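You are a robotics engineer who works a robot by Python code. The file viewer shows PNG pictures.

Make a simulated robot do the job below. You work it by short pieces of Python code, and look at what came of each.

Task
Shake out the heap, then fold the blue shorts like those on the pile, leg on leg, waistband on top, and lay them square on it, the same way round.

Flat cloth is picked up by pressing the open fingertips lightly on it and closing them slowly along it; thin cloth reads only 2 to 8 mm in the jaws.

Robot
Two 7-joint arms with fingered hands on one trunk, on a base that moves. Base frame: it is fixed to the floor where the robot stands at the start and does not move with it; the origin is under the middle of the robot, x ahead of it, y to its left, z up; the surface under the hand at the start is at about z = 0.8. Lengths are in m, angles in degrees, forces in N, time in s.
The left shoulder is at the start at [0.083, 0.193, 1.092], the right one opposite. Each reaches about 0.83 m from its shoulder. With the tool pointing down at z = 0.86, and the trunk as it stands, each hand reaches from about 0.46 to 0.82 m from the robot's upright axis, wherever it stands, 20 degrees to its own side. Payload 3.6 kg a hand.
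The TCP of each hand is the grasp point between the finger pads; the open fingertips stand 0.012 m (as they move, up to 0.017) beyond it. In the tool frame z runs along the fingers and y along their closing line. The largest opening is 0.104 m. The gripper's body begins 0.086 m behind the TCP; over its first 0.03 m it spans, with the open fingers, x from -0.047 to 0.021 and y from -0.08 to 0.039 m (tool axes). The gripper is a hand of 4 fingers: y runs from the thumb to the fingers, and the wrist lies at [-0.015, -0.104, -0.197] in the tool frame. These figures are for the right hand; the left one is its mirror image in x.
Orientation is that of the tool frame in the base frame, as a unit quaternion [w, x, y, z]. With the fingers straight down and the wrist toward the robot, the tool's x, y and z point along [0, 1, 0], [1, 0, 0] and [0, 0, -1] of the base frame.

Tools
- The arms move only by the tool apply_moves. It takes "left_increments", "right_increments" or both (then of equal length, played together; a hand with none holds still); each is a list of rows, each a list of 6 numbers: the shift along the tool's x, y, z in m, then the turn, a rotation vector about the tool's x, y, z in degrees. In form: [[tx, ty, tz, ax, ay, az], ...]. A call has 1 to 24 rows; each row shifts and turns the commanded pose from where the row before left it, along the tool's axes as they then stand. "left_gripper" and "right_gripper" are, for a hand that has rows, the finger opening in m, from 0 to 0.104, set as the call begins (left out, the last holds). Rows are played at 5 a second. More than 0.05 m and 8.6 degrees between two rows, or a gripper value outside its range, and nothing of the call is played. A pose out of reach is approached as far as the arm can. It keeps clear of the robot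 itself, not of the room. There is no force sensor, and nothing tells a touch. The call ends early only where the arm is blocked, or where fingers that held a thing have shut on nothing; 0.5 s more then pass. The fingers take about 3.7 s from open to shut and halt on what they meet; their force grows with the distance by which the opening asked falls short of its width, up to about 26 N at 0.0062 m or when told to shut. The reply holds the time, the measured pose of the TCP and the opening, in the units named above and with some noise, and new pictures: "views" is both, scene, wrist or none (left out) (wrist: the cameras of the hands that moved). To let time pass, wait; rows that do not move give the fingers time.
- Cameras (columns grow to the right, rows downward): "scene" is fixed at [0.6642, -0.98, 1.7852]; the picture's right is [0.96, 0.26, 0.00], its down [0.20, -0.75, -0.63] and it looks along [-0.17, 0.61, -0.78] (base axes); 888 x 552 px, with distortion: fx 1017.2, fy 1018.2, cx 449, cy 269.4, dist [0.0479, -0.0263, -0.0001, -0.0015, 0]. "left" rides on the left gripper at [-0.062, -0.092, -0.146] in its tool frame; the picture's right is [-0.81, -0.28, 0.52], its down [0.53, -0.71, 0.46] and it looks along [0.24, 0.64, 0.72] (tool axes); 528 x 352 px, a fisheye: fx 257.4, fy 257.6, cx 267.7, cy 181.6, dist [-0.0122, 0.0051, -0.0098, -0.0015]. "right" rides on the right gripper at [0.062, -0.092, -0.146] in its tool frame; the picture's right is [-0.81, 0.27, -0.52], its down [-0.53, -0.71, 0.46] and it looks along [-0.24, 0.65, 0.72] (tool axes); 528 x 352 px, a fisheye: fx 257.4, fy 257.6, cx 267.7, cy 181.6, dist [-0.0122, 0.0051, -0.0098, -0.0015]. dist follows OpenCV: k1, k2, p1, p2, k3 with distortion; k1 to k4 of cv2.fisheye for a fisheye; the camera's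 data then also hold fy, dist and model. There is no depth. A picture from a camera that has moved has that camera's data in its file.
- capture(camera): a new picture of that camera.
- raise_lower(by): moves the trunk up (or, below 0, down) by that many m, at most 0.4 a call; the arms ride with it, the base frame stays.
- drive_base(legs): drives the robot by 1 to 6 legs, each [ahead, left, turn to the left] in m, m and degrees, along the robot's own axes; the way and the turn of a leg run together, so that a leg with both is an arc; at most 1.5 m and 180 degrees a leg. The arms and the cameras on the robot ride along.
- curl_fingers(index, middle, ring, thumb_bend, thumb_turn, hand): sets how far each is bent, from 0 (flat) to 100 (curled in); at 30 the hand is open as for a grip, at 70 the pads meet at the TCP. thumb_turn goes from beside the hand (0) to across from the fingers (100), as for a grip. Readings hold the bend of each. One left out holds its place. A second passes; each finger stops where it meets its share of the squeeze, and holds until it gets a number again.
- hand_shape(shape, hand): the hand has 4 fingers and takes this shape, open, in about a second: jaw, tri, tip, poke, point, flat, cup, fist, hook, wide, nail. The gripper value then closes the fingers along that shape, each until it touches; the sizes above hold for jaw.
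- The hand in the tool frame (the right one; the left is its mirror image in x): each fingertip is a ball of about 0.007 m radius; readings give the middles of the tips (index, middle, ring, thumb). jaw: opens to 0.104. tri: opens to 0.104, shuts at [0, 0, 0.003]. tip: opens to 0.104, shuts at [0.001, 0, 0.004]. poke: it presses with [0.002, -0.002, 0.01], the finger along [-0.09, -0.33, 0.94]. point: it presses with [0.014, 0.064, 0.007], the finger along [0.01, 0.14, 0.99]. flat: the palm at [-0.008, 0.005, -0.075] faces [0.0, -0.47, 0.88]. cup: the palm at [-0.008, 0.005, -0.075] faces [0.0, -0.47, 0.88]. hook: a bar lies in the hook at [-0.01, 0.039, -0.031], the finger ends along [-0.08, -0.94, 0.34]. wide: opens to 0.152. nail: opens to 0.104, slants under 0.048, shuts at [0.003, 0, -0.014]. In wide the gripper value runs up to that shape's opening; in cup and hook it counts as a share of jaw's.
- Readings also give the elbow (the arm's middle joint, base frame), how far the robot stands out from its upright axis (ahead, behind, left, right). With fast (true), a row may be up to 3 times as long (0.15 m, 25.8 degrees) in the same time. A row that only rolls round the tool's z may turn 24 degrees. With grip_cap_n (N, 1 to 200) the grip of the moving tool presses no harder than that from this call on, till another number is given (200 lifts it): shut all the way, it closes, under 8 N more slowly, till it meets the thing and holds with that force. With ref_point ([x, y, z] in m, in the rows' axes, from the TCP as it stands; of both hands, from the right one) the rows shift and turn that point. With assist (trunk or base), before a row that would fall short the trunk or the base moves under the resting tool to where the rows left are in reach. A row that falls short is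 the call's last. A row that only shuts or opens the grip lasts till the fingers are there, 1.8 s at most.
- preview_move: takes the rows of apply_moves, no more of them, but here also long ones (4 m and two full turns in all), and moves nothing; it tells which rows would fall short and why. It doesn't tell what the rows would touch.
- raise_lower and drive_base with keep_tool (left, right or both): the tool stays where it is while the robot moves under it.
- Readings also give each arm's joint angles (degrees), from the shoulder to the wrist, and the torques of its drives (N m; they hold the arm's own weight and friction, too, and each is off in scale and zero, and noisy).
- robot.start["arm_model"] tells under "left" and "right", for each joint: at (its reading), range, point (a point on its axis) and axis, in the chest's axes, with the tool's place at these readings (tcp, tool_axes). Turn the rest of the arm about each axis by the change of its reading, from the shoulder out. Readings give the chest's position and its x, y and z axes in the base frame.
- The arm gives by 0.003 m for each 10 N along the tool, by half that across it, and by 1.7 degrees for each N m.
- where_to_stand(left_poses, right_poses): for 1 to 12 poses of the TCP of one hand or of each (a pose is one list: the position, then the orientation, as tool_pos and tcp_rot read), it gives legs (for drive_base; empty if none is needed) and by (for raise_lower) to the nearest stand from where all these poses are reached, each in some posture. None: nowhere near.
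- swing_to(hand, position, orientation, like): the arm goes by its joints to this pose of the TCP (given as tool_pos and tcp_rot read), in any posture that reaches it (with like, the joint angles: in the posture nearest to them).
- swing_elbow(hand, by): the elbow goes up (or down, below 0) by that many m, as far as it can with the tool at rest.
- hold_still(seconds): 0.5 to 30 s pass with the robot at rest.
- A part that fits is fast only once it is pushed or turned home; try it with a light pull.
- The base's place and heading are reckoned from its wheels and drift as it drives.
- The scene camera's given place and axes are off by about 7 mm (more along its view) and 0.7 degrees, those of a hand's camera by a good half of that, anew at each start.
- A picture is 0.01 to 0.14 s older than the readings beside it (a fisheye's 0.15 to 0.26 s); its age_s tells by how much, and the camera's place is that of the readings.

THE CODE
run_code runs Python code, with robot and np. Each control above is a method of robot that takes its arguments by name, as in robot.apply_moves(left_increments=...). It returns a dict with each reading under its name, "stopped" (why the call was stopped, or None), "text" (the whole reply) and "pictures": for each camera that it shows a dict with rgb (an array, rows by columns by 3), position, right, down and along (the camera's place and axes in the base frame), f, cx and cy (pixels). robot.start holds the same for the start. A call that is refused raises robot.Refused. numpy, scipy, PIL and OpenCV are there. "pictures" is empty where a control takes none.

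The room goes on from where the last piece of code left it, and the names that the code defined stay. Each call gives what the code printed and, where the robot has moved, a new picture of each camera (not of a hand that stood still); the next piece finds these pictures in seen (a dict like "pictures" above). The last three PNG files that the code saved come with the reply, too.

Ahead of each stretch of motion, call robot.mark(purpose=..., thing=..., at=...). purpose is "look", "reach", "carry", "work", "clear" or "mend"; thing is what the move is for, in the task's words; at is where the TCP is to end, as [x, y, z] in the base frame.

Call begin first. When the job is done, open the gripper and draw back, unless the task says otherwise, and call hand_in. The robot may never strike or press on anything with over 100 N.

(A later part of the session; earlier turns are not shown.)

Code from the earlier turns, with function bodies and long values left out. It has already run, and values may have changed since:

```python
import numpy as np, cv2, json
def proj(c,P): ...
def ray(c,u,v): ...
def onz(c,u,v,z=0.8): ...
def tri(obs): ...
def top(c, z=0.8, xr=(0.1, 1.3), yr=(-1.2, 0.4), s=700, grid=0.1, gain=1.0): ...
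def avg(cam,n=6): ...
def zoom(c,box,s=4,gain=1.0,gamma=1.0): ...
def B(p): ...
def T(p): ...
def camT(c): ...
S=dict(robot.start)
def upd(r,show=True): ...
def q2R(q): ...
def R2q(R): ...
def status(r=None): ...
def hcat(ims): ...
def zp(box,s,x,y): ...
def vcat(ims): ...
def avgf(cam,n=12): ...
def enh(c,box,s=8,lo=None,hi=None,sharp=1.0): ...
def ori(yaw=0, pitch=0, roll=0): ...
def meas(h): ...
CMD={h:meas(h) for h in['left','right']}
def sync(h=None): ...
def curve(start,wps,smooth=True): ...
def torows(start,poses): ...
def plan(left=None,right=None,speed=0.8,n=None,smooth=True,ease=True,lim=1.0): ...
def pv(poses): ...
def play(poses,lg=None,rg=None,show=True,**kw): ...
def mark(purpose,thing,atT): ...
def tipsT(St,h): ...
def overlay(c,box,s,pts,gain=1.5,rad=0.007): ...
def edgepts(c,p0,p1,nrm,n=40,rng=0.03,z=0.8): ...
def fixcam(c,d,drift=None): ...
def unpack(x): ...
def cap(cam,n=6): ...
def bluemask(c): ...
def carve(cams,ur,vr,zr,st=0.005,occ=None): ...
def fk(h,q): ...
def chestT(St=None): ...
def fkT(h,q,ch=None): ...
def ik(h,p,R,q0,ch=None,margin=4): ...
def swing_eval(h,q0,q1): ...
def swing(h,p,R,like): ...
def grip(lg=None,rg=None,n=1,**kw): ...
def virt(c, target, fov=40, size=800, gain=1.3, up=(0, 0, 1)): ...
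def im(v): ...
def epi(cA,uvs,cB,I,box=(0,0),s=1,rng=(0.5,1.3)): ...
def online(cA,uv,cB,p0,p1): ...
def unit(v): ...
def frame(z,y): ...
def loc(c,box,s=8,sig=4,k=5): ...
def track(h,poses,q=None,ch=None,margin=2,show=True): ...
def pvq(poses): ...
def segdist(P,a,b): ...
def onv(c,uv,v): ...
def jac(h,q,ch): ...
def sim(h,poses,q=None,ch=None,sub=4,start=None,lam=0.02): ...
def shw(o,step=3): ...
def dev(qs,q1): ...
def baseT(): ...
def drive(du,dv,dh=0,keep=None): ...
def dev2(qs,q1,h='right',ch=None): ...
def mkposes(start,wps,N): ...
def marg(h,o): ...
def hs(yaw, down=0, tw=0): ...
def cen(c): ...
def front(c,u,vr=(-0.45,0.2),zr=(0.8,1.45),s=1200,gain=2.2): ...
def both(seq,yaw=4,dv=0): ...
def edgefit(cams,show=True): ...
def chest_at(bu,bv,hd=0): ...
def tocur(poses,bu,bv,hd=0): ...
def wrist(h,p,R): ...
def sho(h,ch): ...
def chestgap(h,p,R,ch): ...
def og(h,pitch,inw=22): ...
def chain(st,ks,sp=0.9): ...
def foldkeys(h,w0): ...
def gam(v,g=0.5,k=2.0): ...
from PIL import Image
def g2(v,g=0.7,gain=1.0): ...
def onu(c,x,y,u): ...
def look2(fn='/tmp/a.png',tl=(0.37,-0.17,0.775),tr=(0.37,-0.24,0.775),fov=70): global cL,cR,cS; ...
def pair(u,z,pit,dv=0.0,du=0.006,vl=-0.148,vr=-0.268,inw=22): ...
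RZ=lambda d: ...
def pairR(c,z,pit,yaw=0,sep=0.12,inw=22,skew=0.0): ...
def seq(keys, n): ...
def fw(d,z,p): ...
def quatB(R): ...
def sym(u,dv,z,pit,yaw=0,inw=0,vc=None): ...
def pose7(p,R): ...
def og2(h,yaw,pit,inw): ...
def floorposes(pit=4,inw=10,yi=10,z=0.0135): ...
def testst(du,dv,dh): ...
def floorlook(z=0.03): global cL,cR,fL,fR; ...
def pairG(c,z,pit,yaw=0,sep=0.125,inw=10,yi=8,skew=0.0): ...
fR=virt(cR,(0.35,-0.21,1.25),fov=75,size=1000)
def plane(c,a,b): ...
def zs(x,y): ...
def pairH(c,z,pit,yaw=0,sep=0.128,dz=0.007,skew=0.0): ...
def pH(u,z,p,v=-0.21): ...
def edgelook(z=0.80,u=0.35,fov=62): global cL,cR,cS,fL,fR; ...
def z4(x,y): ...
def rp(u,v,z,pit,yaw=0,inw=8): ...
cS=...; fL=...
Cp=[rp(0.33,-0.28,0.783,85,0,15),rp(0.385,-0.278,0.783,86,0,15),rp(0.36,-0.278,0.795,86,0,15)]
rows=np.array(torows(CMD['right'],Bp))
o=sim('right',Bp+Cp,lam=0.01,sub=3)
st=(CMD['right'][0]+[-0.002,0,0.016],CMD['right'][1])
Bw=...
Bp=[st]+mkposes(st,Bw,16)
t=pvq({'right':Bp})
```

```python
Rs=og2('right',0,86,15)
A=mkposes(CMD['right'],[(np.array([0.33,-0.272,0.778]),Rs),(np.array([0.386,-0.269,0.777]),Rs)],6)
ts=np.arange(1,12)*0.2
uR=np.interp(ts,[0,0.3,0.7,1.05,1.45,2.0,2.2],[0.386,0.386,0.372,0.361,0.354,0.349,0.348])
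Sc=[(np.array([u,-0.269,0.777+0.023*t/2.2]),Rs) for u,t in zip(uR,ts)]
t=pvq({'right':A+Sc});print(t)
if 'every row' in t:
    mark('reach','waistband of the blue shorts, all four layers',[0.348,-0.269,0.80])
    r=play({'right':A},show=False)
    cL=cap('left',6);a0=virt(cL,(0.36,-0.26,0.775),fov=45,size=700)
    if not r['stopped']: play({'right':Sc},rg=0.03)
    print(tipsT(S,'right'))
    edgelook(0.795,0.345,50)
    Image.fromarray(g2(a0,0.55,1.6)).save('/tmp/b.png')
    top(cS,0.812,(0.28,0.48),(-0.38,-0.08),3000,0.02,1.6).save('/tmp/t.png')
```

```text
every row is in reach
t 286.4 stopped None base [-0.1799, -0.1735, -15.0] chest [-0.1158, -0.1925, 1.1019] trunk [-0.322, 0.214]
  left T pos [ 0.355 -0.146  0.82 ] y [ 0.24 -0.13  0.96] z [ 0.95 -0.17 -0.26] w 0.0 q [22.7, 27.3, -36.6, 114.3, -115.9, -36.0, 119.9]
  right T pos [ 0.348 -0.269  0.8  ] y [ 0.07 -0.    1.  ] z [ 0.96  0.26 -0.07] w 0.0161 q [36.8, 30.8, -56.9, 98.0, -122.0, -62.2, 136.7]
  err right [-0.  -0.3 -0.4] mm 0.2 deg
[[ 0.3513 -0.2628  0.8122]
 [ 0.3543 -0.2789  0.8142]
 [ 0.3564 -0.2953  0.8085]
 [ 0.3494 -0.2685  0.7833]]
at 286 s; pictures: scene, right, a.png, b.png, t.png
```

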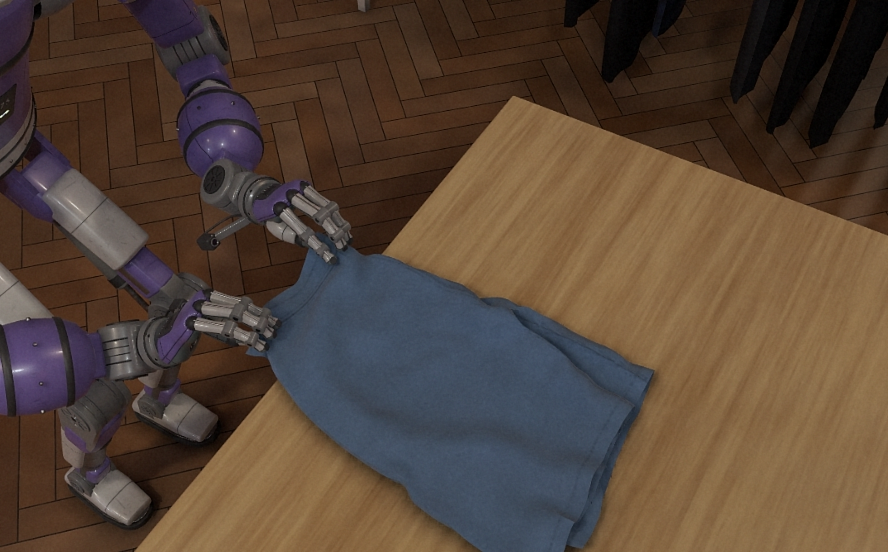

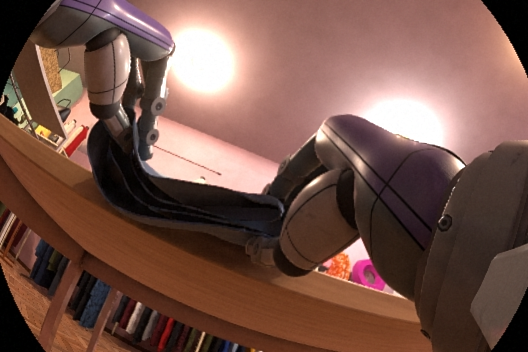

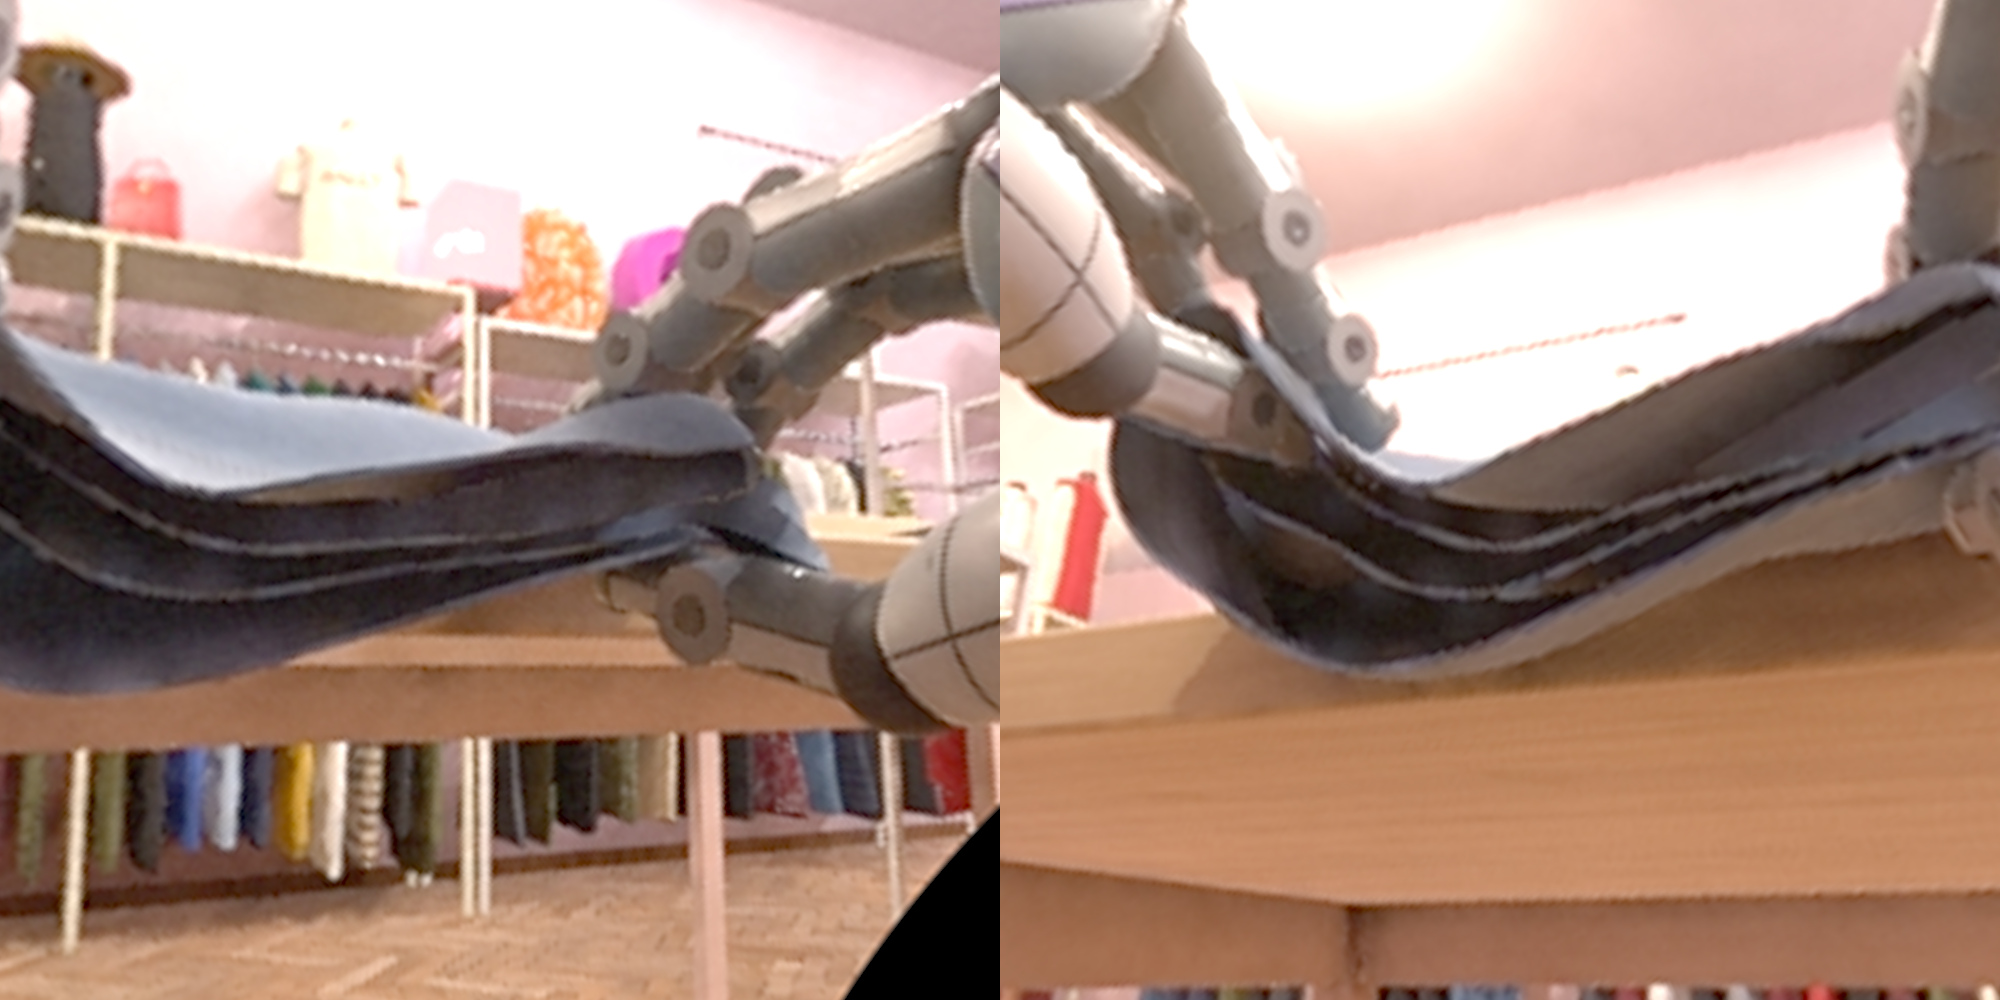

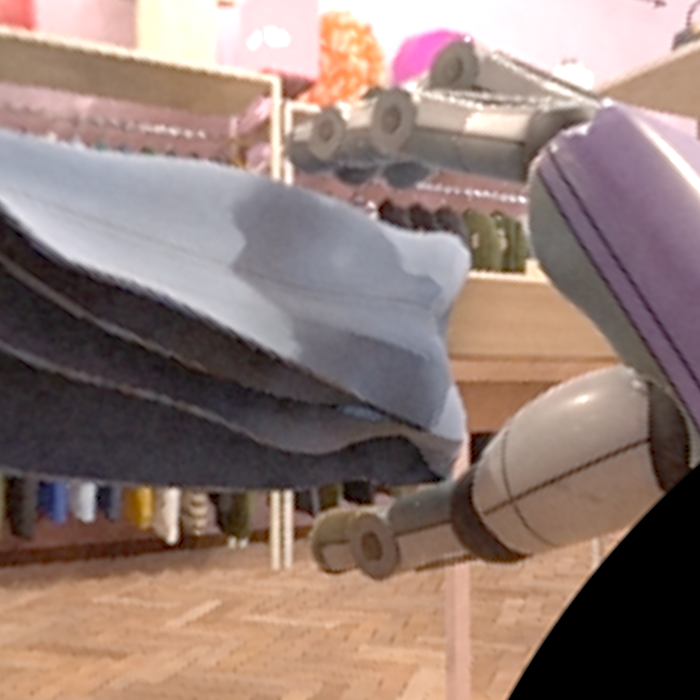

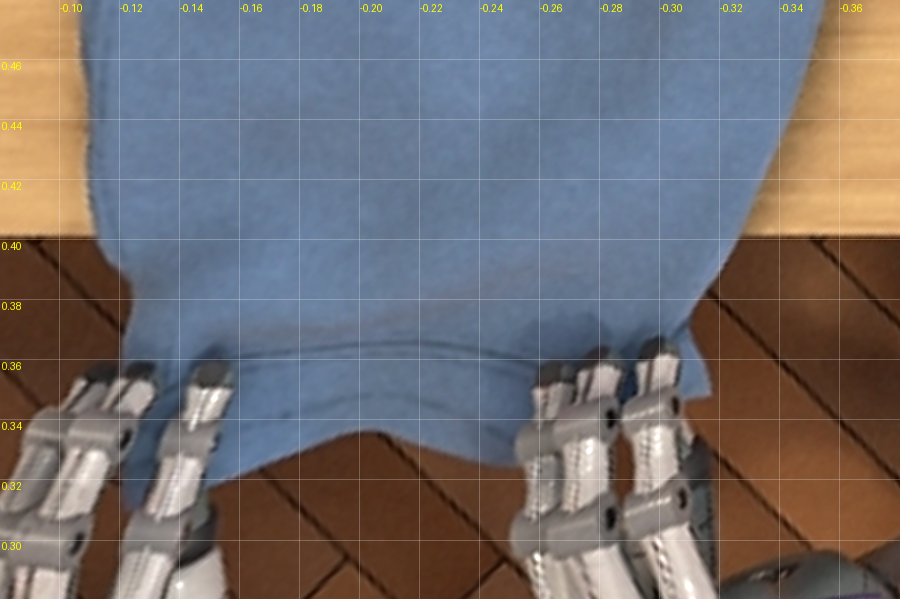

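```python
mark('reach','waistband of the blue shorts, all four layers',[0.348,-0.269,0.80])
grip(rg=0.0,n=3,show=False)
def lp(u,v,z,pit,yaw=0,inw=15): return (np.array([u,v,z]),og2('left',yaw,pit,inw))
R0=CMD['left'][1]
A=seq([(0,CMD['left']),(2,CMD['left']),(5,(np.array([0.335,-0.144,0.818]),R0)),(8,lp(0.295,-0.138,0.805,80,0,13)),(11,lp(0.29,-0.138,0.782,84))],11)
t=pvq({'left':A+[lp(0.33,-0.145,0.77,86),lp(0.386,-0.148,0.77,86)]});print(t)
o=sim('left',A+[lp(0.33,-0.145,0.77,86),lp(0.386,-0.148,0.77,86)],lam=0.01,sub=3);print(marg('left',o));shw(o,4)
if 'every row' in t:
    mark('reach','waistband of the blue shorts at the centre fold',[0.29,-0.138,0.782])
    play({'left':A},lg=0.095);print(tipsT(S,'left'),tipsT(S,'right'))
    cS=cap('scene',4);cL=cap('left',8); cR=cap('right',8)
    fL=virt(cL,(0.36,-0.19,0.775),fov=50,size=1000);fR=virt(cR,(0.36,-0.17,0.775),fov=62,size=1000)
    Image.fromarray(np.hstack([g2(fL,0.55,1.6),g2(fR,0.55,1.4)])).save('/tmp/a.png')
```

```text
every row is in reach
(np.float64(22.0), 7)
0 [  23.   27.  -37.  114. -116.  -36.  120.] 0.0 0.0 [-0.07  0.1   0.81]
4 [  20.   29.  -37.  116. -117.  -38.  120.] 0.0 0.0 [-0.09  0.11  0.81]
8 [  19.   32.  -45.  109. -128.  -56.  137.] 0.0 0.0 [-0.09  0.13  0.82]
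12 [  36.   25.  -47.   86. -132.  -59.  150.] 0.0 0.0 [-0.01  0.09  0.8 ]
t 291.8 stopped None base [-0.1799, -0.1735, -15.0] chest [-0.1157, -0.1925, 1.1019] trunk [-0.322, 0.214]
  left T pos [ 0.29  -0.138  0.782] y [ 0.11 -0.    0.99] z [ 0.96 -0.26 -0.11] w 0.0926 q [21.6, 32.5, -47.5, 103.4, -131.5, -60.7, 141.6]
  right T pos [ 0.348 -0.269  0.799] y [ 0.07 -0.    1.  ] z [ 0.96  0.26 -0.07] w 0.0038 q [36.9, 30.8, -56.9, 97.9, -122.0, -62.2, 136.7]
  err left [ 0.3 -0.   0.3] mm 0.3 deg
[[ 0.2994 -0.1452  0.8364]
 [ 0.3028 -0.1281  0.8356]
 [ 0.3028 -0.1117  0.8372]
 [ 0.2867 -0.139   0.7262]] [[ 0.3514 -0.2623  0.807 ]
 [ 0.3558 -0.2779  0.8073]
 [ 0.3557 -0.2952  0.8016]
 [ 0.3473 -0.2674  0.7913]]
at 292 s; pictures: scene, right, left, a.png
```

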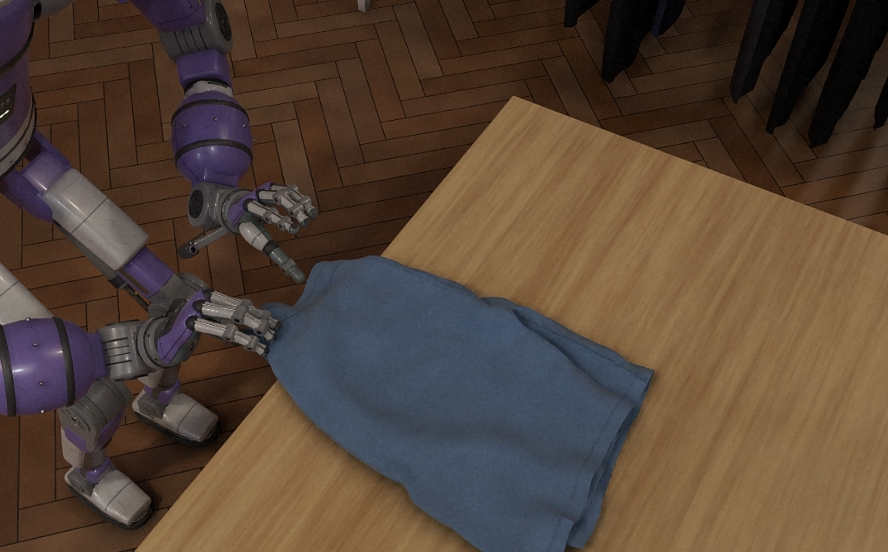

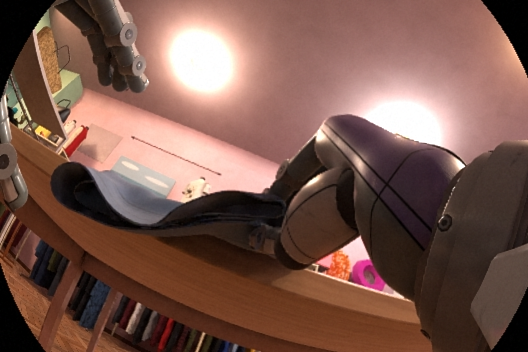

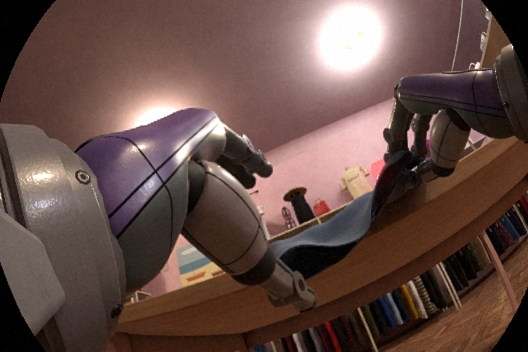

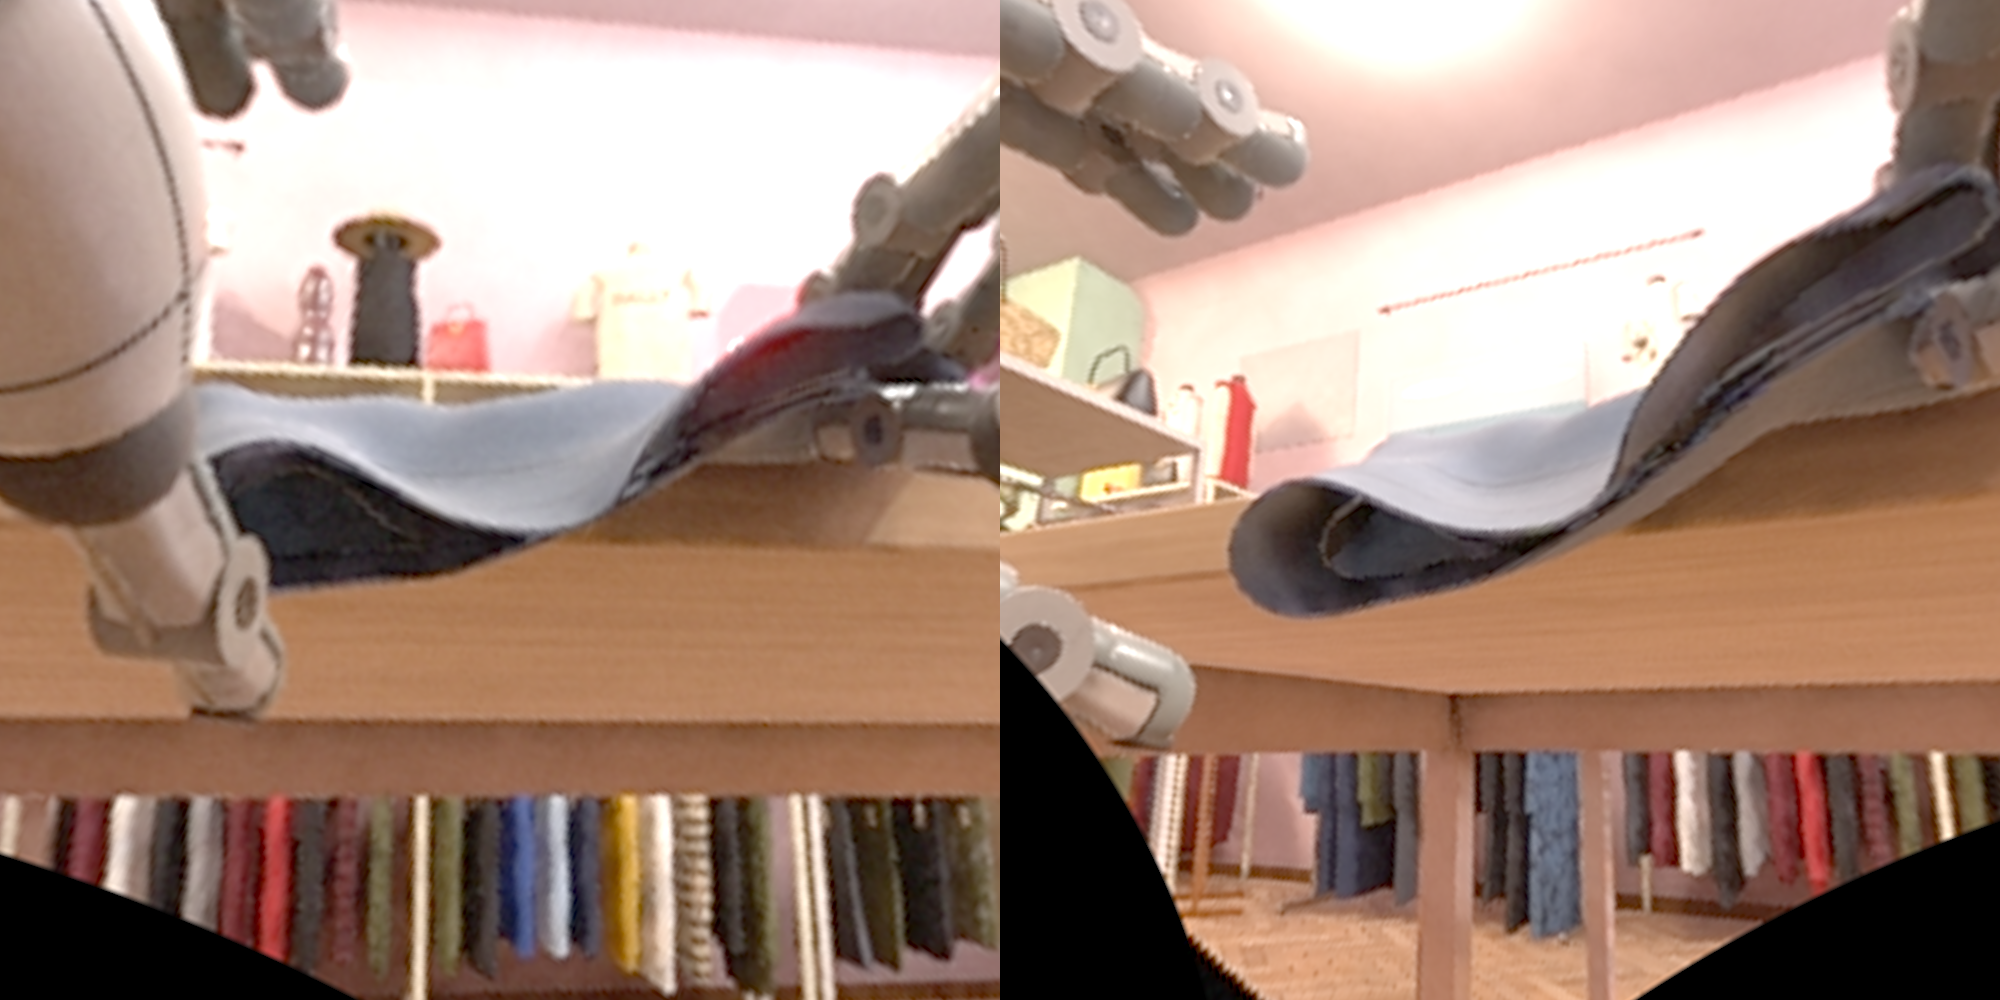

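```python
print('top',tri([(fL,275,441),(fR,312,478)]))
print('V',tri([(fL,545,532),(fR,530,533)]))
print('4th kink',tri([(fL,455,570),(fR,490,578)]))
print('3rd',tri([(fL,420,545),(fR,450,562)]))
print('upper corner',tri([(fL,921,330),(fR,990,205)]))
for pt in((228,560),(255,598),(305,617),(400,600),(490,578)):
    print(pt,[onu(fR,*pt,u).round(3).tolist() for u in(0.33,0.345,0.36)])
for pt in((280,590),(380,580),(455,570),(968,380)):
    print(pt,[onu(fL,*pt,u).round(3).tolist() for u in(0.33,0.345,0.36)])
```

```text
top (array([ 0.3241, -0.1418,  0.7742]), [array([-0.4,  2.8]), array([-0.1, -2.5])])
V (array([ 0.3215, -0.193 ,  0.7568]), [array([-0.4,  6.6]), array([-0.5, -6.8])])
4th kink (array([ 0.3376, -0.1776,  0.7525]), [array([-0.2,  5.6]), array([-0.4, -5.5])])
3rd (array([ 0.3338, -0.1703,  0.7562]), [array([-0.4,  7.7]), array([-0.6, -7.3])])
upper corner (array([ 0.321 , -0.2733,  0.803 ]), [array([-3.1,  7.6]), array([  1.8, -11. ])])
(228, 560) [[0.33, -0.115, 0.759], [0.345, -0.102, 0.763], [0.36, -0.088, 0.768]]
(255, 598) [[0.33, -0.124, 0.75], [0.345, -0.111, 0.753], [0.36, -0.098, 0.756]]
(305, 617) [[0.33, -0.138, 0.745], [0.345, -0.127, 0.748], [0.36, -0.115, 0.75]]
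(400, 600) [[0.33, -0.161, 0.747], [0.345, -0.152, 0.75], [0.36, -0.143, 0.753]]
(490, 578) [[0.33, -0.181, 0.75], [0.345, -0.174, 0.753], [0.36, -0.167, 0.756]]
(280, 590) [[0.33, -0.144, 0.747], [0.345, -0.143, 0.75], [0.36, -0.142, 0.753]]
(380, 580) [[0.33, -0.163, 0.75], [0.345, -0.163, 0.753], [0.36, -0.163, 0.756]]
(455, 570) [[0.33, -0.177, 0.752], [0.345, -0.178, 0.755], [0.36, -0.18, 0.758]]
(968, 380) [[0.33, -0.289, 0.798], [0.345, -0.299, 0.805], [0.36, -0.309, 0.811]]
at 292 s; pictures: none, as the robot has not moved
```

```python
Rs=og2('left',0,86,15)
A=mkposes(CMD['left'],[(np.array([0.362,-0.144,0.788]),Rs)],4)
ts=np.arange(1,13)*0.2
uL=np.interp(ts,[0,0.4,1.35,2.2,2.4],[0.362,0.362,0.349,0.344,0.344])
Sc=[(np.array([u,-0.144+0.002*t/2.4,0.788+0.012*min(t,2.2)/2.2]),Rs) for u,t in zip(uL,ts)]
t=pvq({'left':A+Sc});print(t)
if 'every row' in t:
    mark('reach','waistband of the blue shorts at the centre fold',[0.344,-0.142,0.80])
    r=play({'left':A},show=False)
    if not r['stopped']: play({'left':Sc+[Sc[-1]]*3},lg=0.0)
    print(tipsT(S,'left'))
    edgelook(0.80,0.335,58)
    top(cS,0.806,(0.28,0.48),(-0.38,-0.08),3000,0.02,1.6).save('/tmp/t.png')
```

```text
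every row is in reach
t 296.5 stopped None base [-0.1799, -0.1735, -15.0] chest [-0.1157, -0.1925, 1.1018] trunk [-0.322, 0.214]
  left T pos [ 0.344 -0.142  0.8  ] y [ 0.07 -0.    1.  ] z [ 0.96 -0.26 -0.07] w 0.0031 q [28.7, 29.8, -45.5, 100.0, -130.4, -56.3, 143.3]
  right T pos [ 0.348 -0.269  0.799] y [ 0.07 -0.    1.  ] z [ 0.96  0.26 -0.07] w 0.0038 q [36.9, 30.8, -56.9, 98.0, -122.0, -62.2, 136.7]
  err left [-0.4  0.1  0.2] mm 0.3 deg
[[ 0.3478 -0.149   0.8049]
 [ 0.3512 -0.1327  0.8082]
 [ 0.3511 -0.116   0.8074]
 [ 0.3474 -0.1434  0.7863]]
at 297 s; pictures: scene, left, a.png, t.png
```

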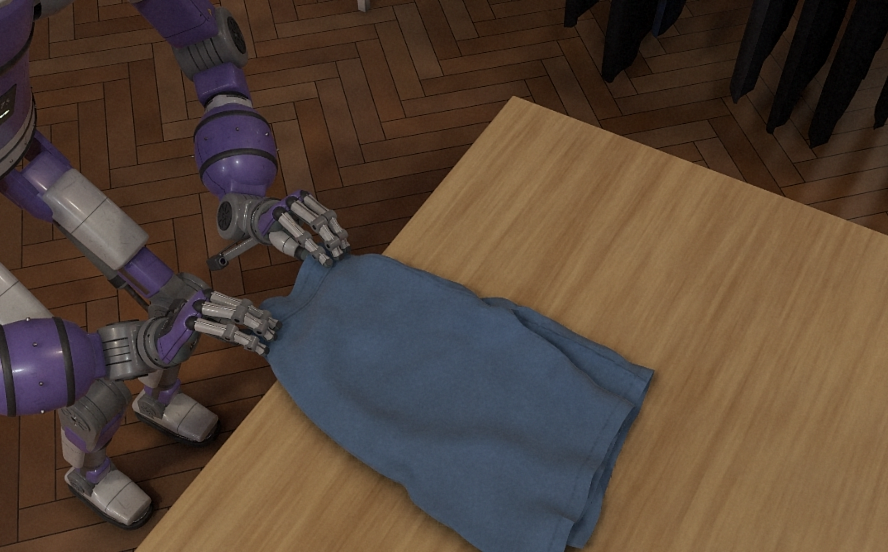

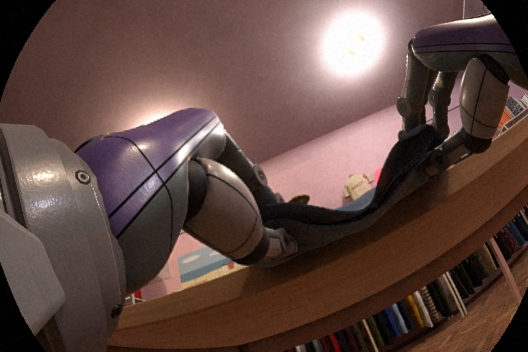

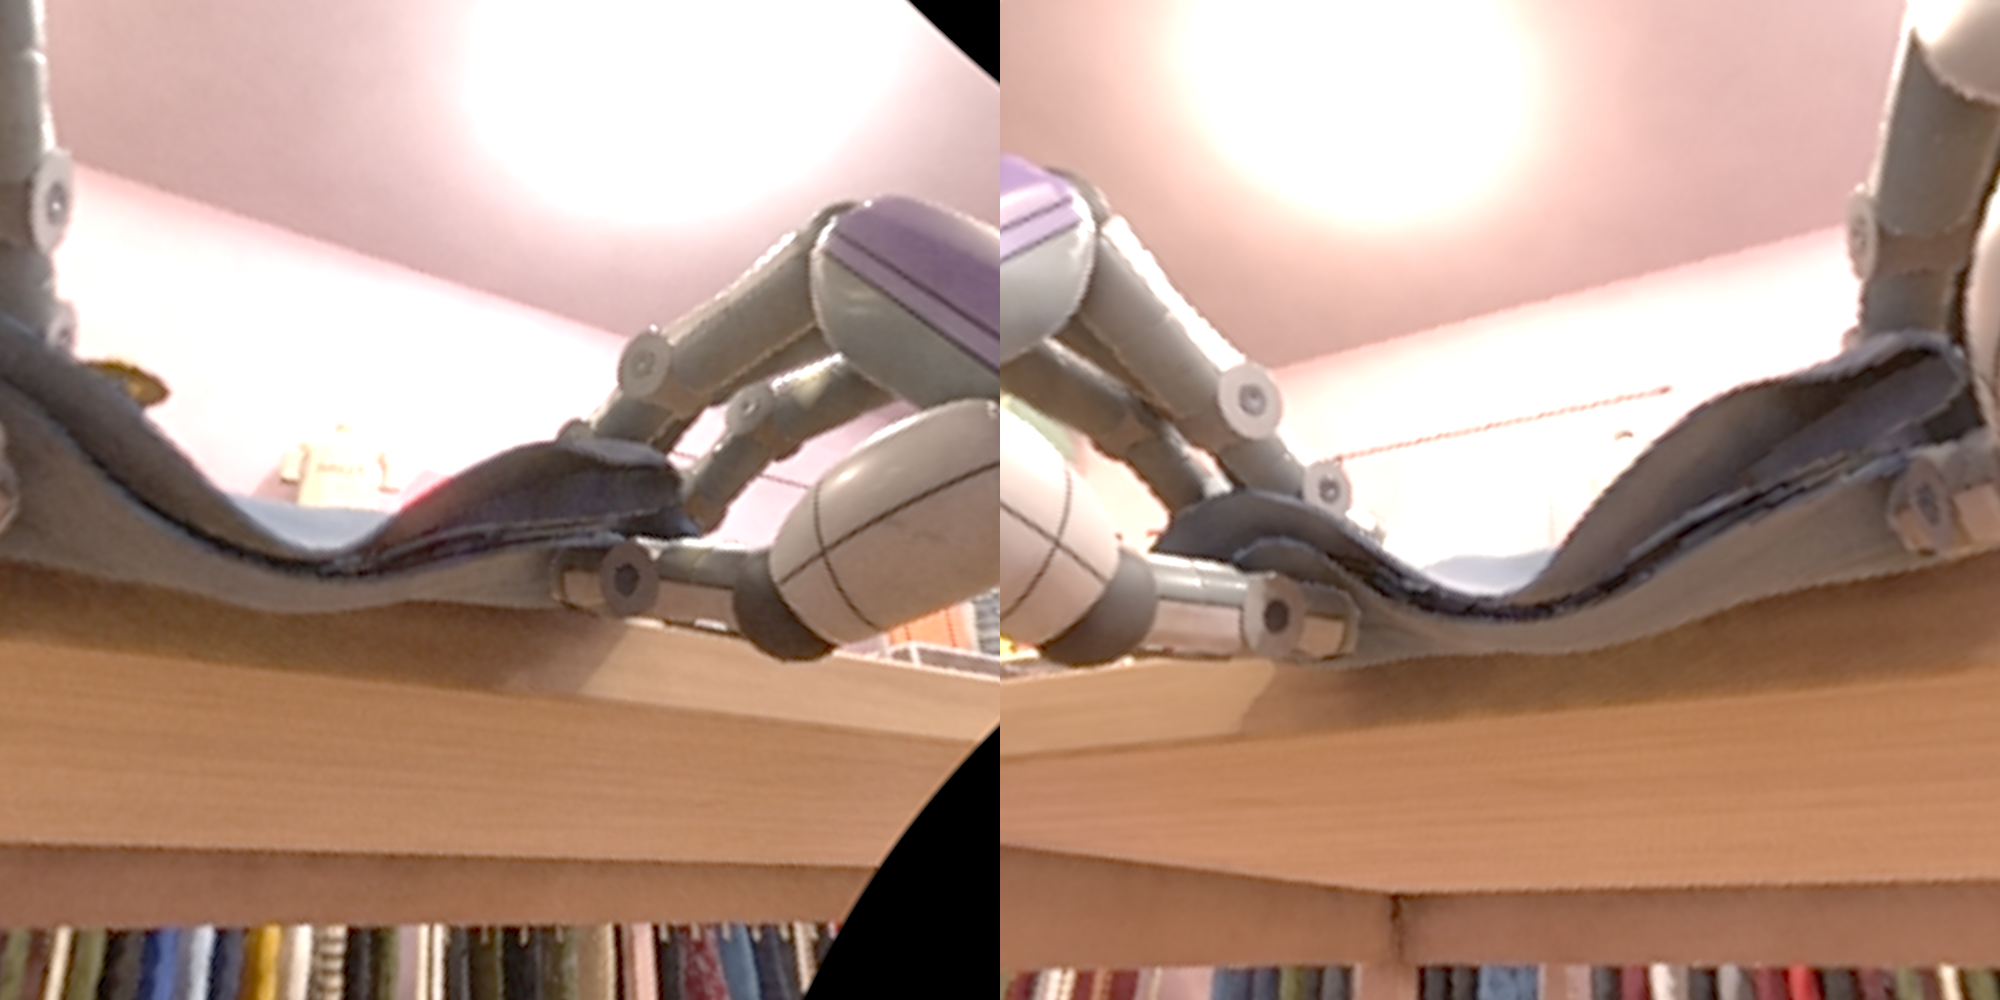

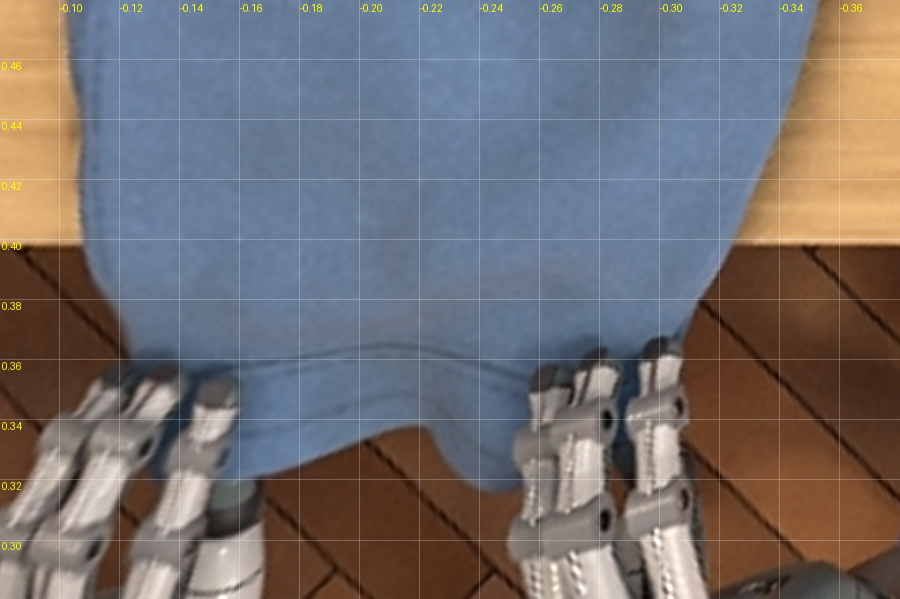

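```python
def pK(u,z,p,v=-0.205,yaw=0,skew=1.0,sep=0.134,dz=0.0):
    a,b=pairR((u,v),z,p,yaw,sep=sep,inw=15,skew=skew)
    return (a[0]-[0,0,dz/2],a[1]),(b[0]+[0,0,dz/2],b[1])
KK=[pK(0.362,0.865,72),pK(0.435,0.98,52),pK(0.52,1.12,47),pK(0.605,1.245,52),pK(0.67,1.325,57)]
PL=plan(left=[k[0] for k in KK],right=[k[1] for k in KK],speed=0.8)
t=pvq(PL);print(t,len(PL['left']))
for h in PL:
    o=sim(h,PL[h],lam=0.01,sub=3);print('  ',h,marg(h,o),max(x[1] for x in o));shw(o,4)
if 'every row' in t:
    mark('work','blue shorts: lift them to hang straight before the cross fold',[0.67,-0.138,1.325])
    play(PL)
    cS=cap('scene',6);cS=cap('scene',3);cL=cap('left',6); cR=cap('right',6)
```

```text
every row is in reach 17
   left (np.float64(8.0), 4) 0.25749816320469165
0 [  27.   31.  -43.  106. -126.  -50.  139.] 0.0 0.0 [-0.05  0.12  0.81]
4 [ 45.  32. -33. 136. -27. -48.  61.] 0.0 0.0 [0.04 0.13 0.83]
8 [ 83.  28. -32. 123.  10. -71.  48.] 0.0 0.0 [0.19 0.11 0.93]
12 [107.  20. -31.  95.  20. -66.  38.] 0.0 0.0 [0.25 0.07 1.03]
16 [128.   9. -32.  55.  25. -45.  25.] 0.0 0.0 [0.26 0.01 1.14]
   right (np.float64(10.0), 4) 0.020732229158619598
0 [  35.   33.  -55.  105. -117.  -56.  132.] 0.0 0.0 [-0.02 -0.56  0.82]
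4 [ 52.  33. -42. 134. -32. -53.  66.] 0.0 0.0 [ 0.06 -0.56  0.84]
8 [ 86.  27. -37. 122.   7. -72.  52.] 0.0 0.0 [ 0.2  -0.54  0.94]
12 [109.  19. -36.  93.  18. -65.  42.] 0.0 0.0 [ 0.25 -0.49  1.04]
16 [129.   8. -36.  52.  24. -44.  29.] 0.0 0.0 [ 0.26 -0.43  1.15]
t 301.5 stopped None base [-0.1799, -0.1735, -15.0] chest [-0.1155, -0.1926, 1.1018] trunk [-0.322, 0.214]
  left T pos [ 0.669 -0.137  1.325] y [0.55 0.   0.84] z [ 0.81 -0.26 -0.53] w 0.0 q [127.8, 9.5, -32.3, 54.2, 25.8, -45.3, 24.8]
  right T pos [ 0.671 -0.273  1.325] y [ 0.55 -0.    0.84] z [ 0.81  0.26 -0.53] w 0.002 q [129.0, 7.2, -34.7, 52.3, 23.6, -44.4, 28.1]
  err left [ 0.5  0.9 -0. ] mm 0.4 deg
  err right [-0.5 -0.7 -0.2] mm 0.3 deg
at 303 s; pictures: scene, right, left
```

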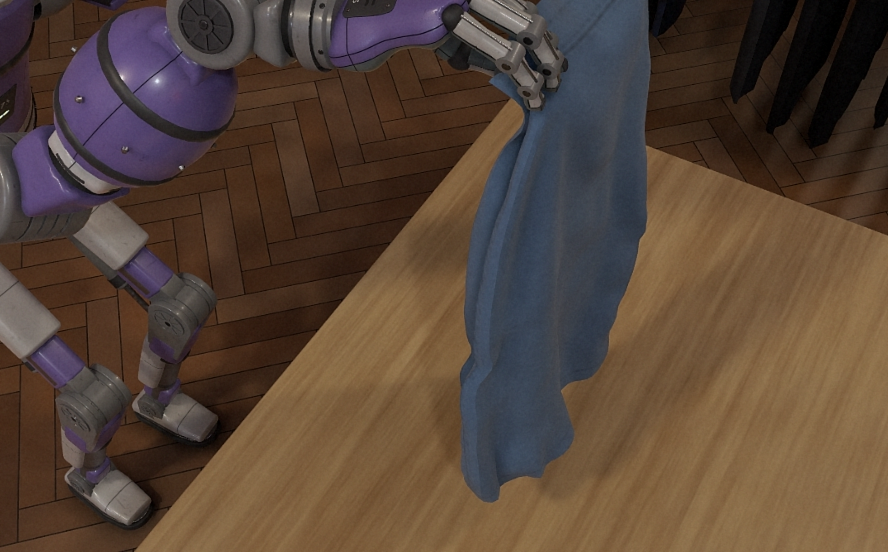

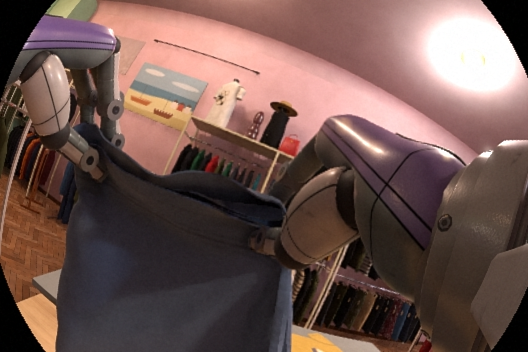

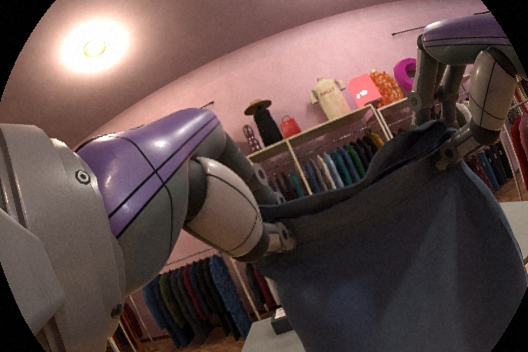

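```python
KK=[pK(0.645,1.28,54),pK(0.565,1.235,48),pK(0.47,1.19,41)]
PL=plan(left=[k[0] for k in KK],right=[k[1] for k in KK],speed=0.45)
t=pvq(PL);print(t,len(PL['left']))
if 'every row' in t:
    mark('work','blue shorts: lay the legs on the table for the cross fold',[0.47,-0.138,1.19])
    play(PL)
    cS=cap('scene',4)
    top(cS,0.806,(0.35,0.7),(-0.48,0.02),2200,0.05,1.5).save('/tmp/t.png')
```

```text
every row is in reach 13
t 308.6 stopped None base [-0.1799, -0.1735, -15.0] chest [-0.1157, -0.1925, 1.1016] trunk [-0.322, 0.214]
  left T pos [ 0.469 -0.137  1.19 ] y [0.75 0.01 0.66] z [ 0.64 -0.26 -0.73] w 0.0 q [105.5, 24.8, -29.7, 118.3, 27.0, -91.8, 47.2]
  right T pos [ 0.471 -0.273  1.19 ] y [ 0.75 -0.    0.66] z [ 0.63  0.26 -0.73] w 0.0014 q [106.8, 22.4, -32.6, 116.9, 25.2, -91.6, 48.9]
  err left [-0.3  0.9  0.3] mm 0.4 deg
  err right [-0.2 -0.6 -0.4] mm 0.4 deg
at 309 s; pictures: scene, right, left, t.png
```

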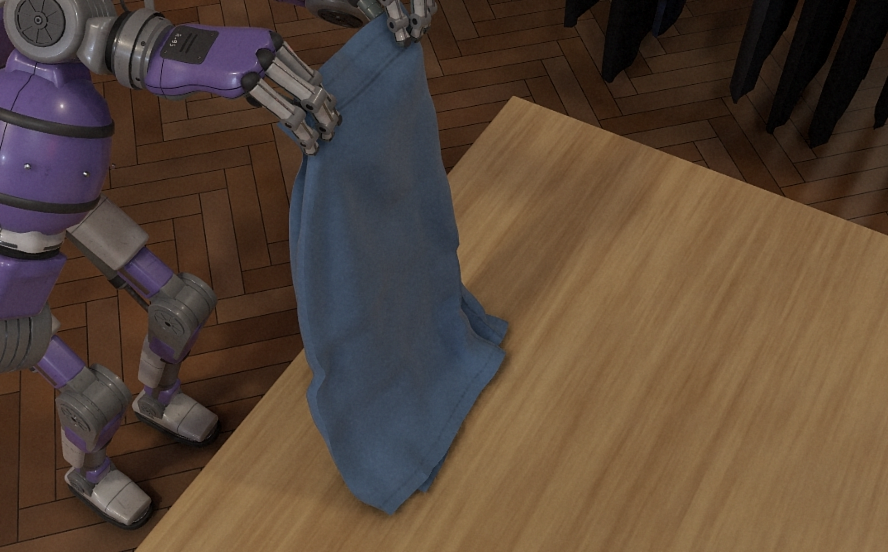

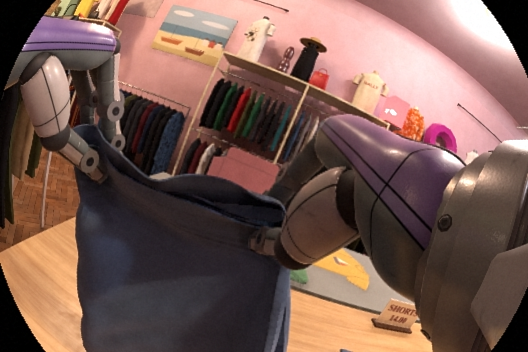

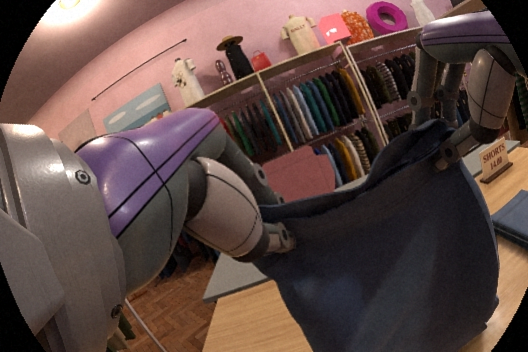

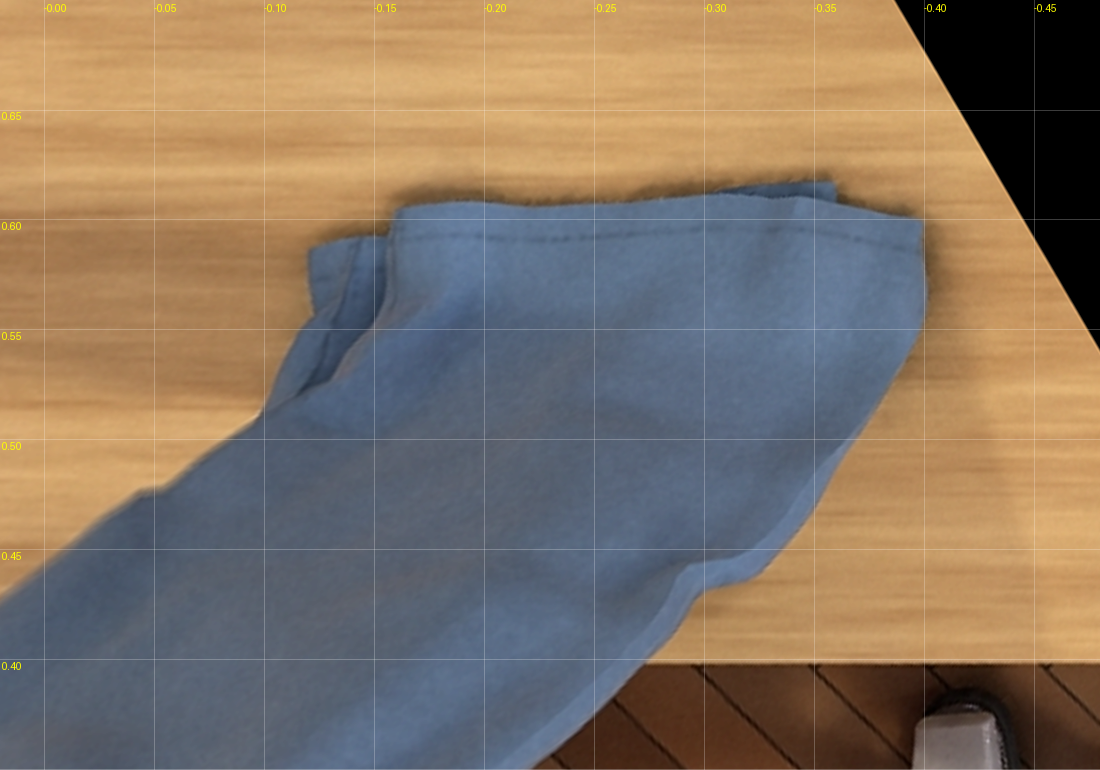

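```python
KK=[pK(0.53,1.29,48),pK(0.55,1.42,58)]
PU=plan(left=[k[0] for k in KK],right=[k[1] for k in KK],speed=0.85)
hi=pK(0.55,1.42,58);lo=pK(0.645,1.315,58);en=pK(0.655,1.33,58)
SH={h:[lo[i],hi[i],lo[i],hi[i],lo[i],lo[i],en[i],en[i]] for i,h in enumerate(('left','right'))}
t=pvq({h:PU[h]+SH[h] for h in PU});print(t)
for h in PU:
    o=sim(h,PU[h]+SH[h],lam=0.01,sub=3);print('  ',h,marg(h,o),max(x[1] for x in o))
if 'every row' in t:
    mark('work','blue shorts: shake them out again after the fall',[0.655,-0.138,1.33])
    r=play(PU,show=False)
    if not r['stopped']: r=play(SH,fast=True)
    print(S['left_fingertips'],S['right_fingertips'])
    cS=cap('scene',8);cS=cap('scene',3);cL=cap('left',4); cR=cap('right',4)
```

```text
every row is in reach
   left (np.float64(26.0), 6) 0.03453124277837801
   right (np.float64(25.0), 6) 0.03720816801485182
t 313.5 stopped None base [-0.1804, -0.1745, -15.4] chest [-0.1161, -0.1924, 1.1017] trunk [-0.322, 0.214]
  left T pos [ 0.653 -0.138  1.33 ] y [0.53 0.   0.85] z [ 0.82 -0.26 -0.51] w 0.0 q [125.6, 10.6, -31.1, 60.9, 23.3, -48.2, 26.6]
  right T pos [ 0.655 -0.272  1.33 ] y [ 0.53 -0.    0.85] z [ 0.82  0.26 -0.51] w 0.0013 q [127.2, 8.8, -34.6, 58.7, 21.9, -47.0, 30.4]
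  err left [-0.5  0.4  0.2] mm 0.2 deg
  err right [-0.8 -0.2  0.4] mm 0.2 deg
[[-0.0073, 0.0038, 0.0037], [0.0099, 0.0037, 0.0046], [0.0275, 0.0004, 0.0002], [-0.0005, -0.0119, 0.0042]] [[0.0051, 0.0072, 0.0036], [-0.0109, 0.0087, 0.0038], [-0.0271, 0.0005, 0.0], [-0.0002, -0.0085, 0.0024]]
at 315 s; pictures: scene, right, left
```

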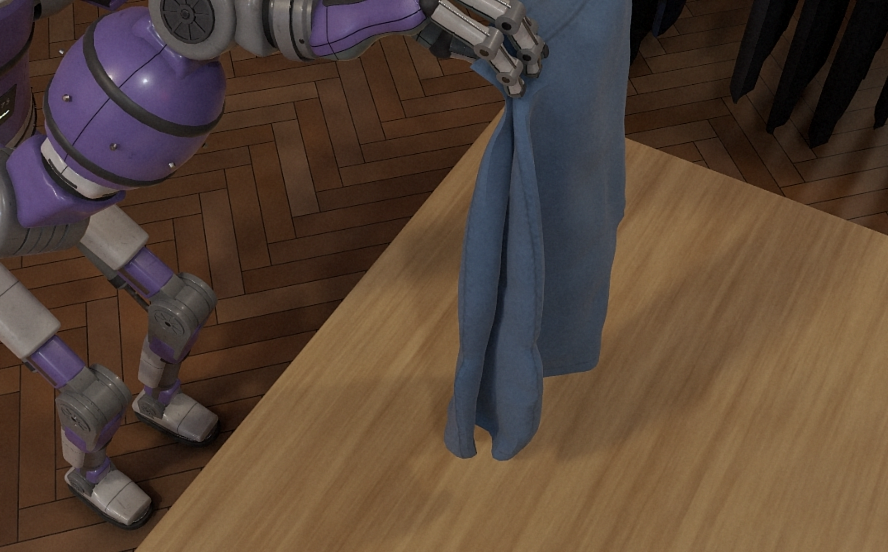

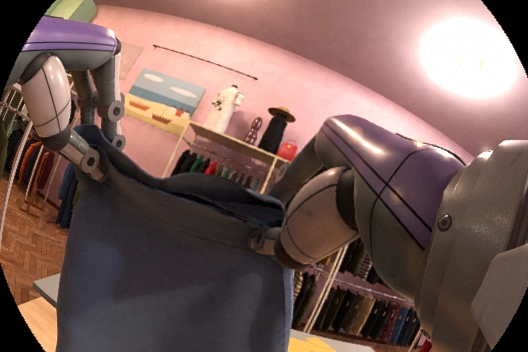

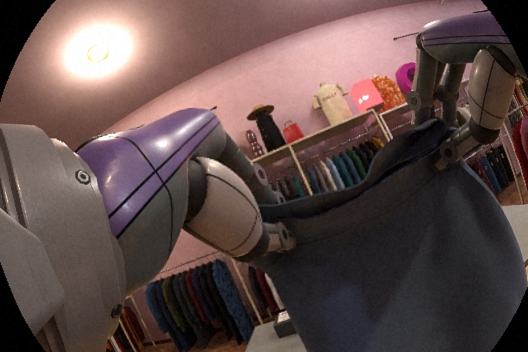

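```python
cS=cap('scene',6);cL=cap('left',6); cR=cap('right',6)
zoom(cS,(420,40,660,480),3,2.2).save('/tmp/z.png')
Image.fromarray(np.hstack([g2(cL,0.5,1.6),g2(cR,0.5,1.5)])).resize((2112,704),Image.BICUBIC).save('/tmp/a.png')
for nm,xy in(('lower outer',(462,456)),('upper outer',(503,459)),('inner hem',(598,368)),('hem mid',(545,377)),('crotch',(622,220))):
    print(nm,[onz(cS,*xy,z).round(3).tolist() for z in(0.87,0.89,0.91)])
```

```text
lower outer [[0.647, -0.334, 0.87], [0.653, -0.344, 0.89], [0.658, -0.353, 0.91]]
upper outer [[0.684, -0.316, 0.87], [0.689, -0.326, 0.89], [0.694, -0.336, 0.91]]
inner hem [[0.72, -0.168, 0.87], [0.724, -0.181, 0.89], [0.727, -0.195, 0.91]]
hem mid [[0.676, -0.207, 0.87], [0.681, -0.22, 0.89], [0.686, -0.232, 0.91]]
crotch [[0.653, 0.041, 0.87], [0.658, 0.023, 0.89], [0.663, 0.005, 0.91]]
at 319 s; pictures: z.png
```

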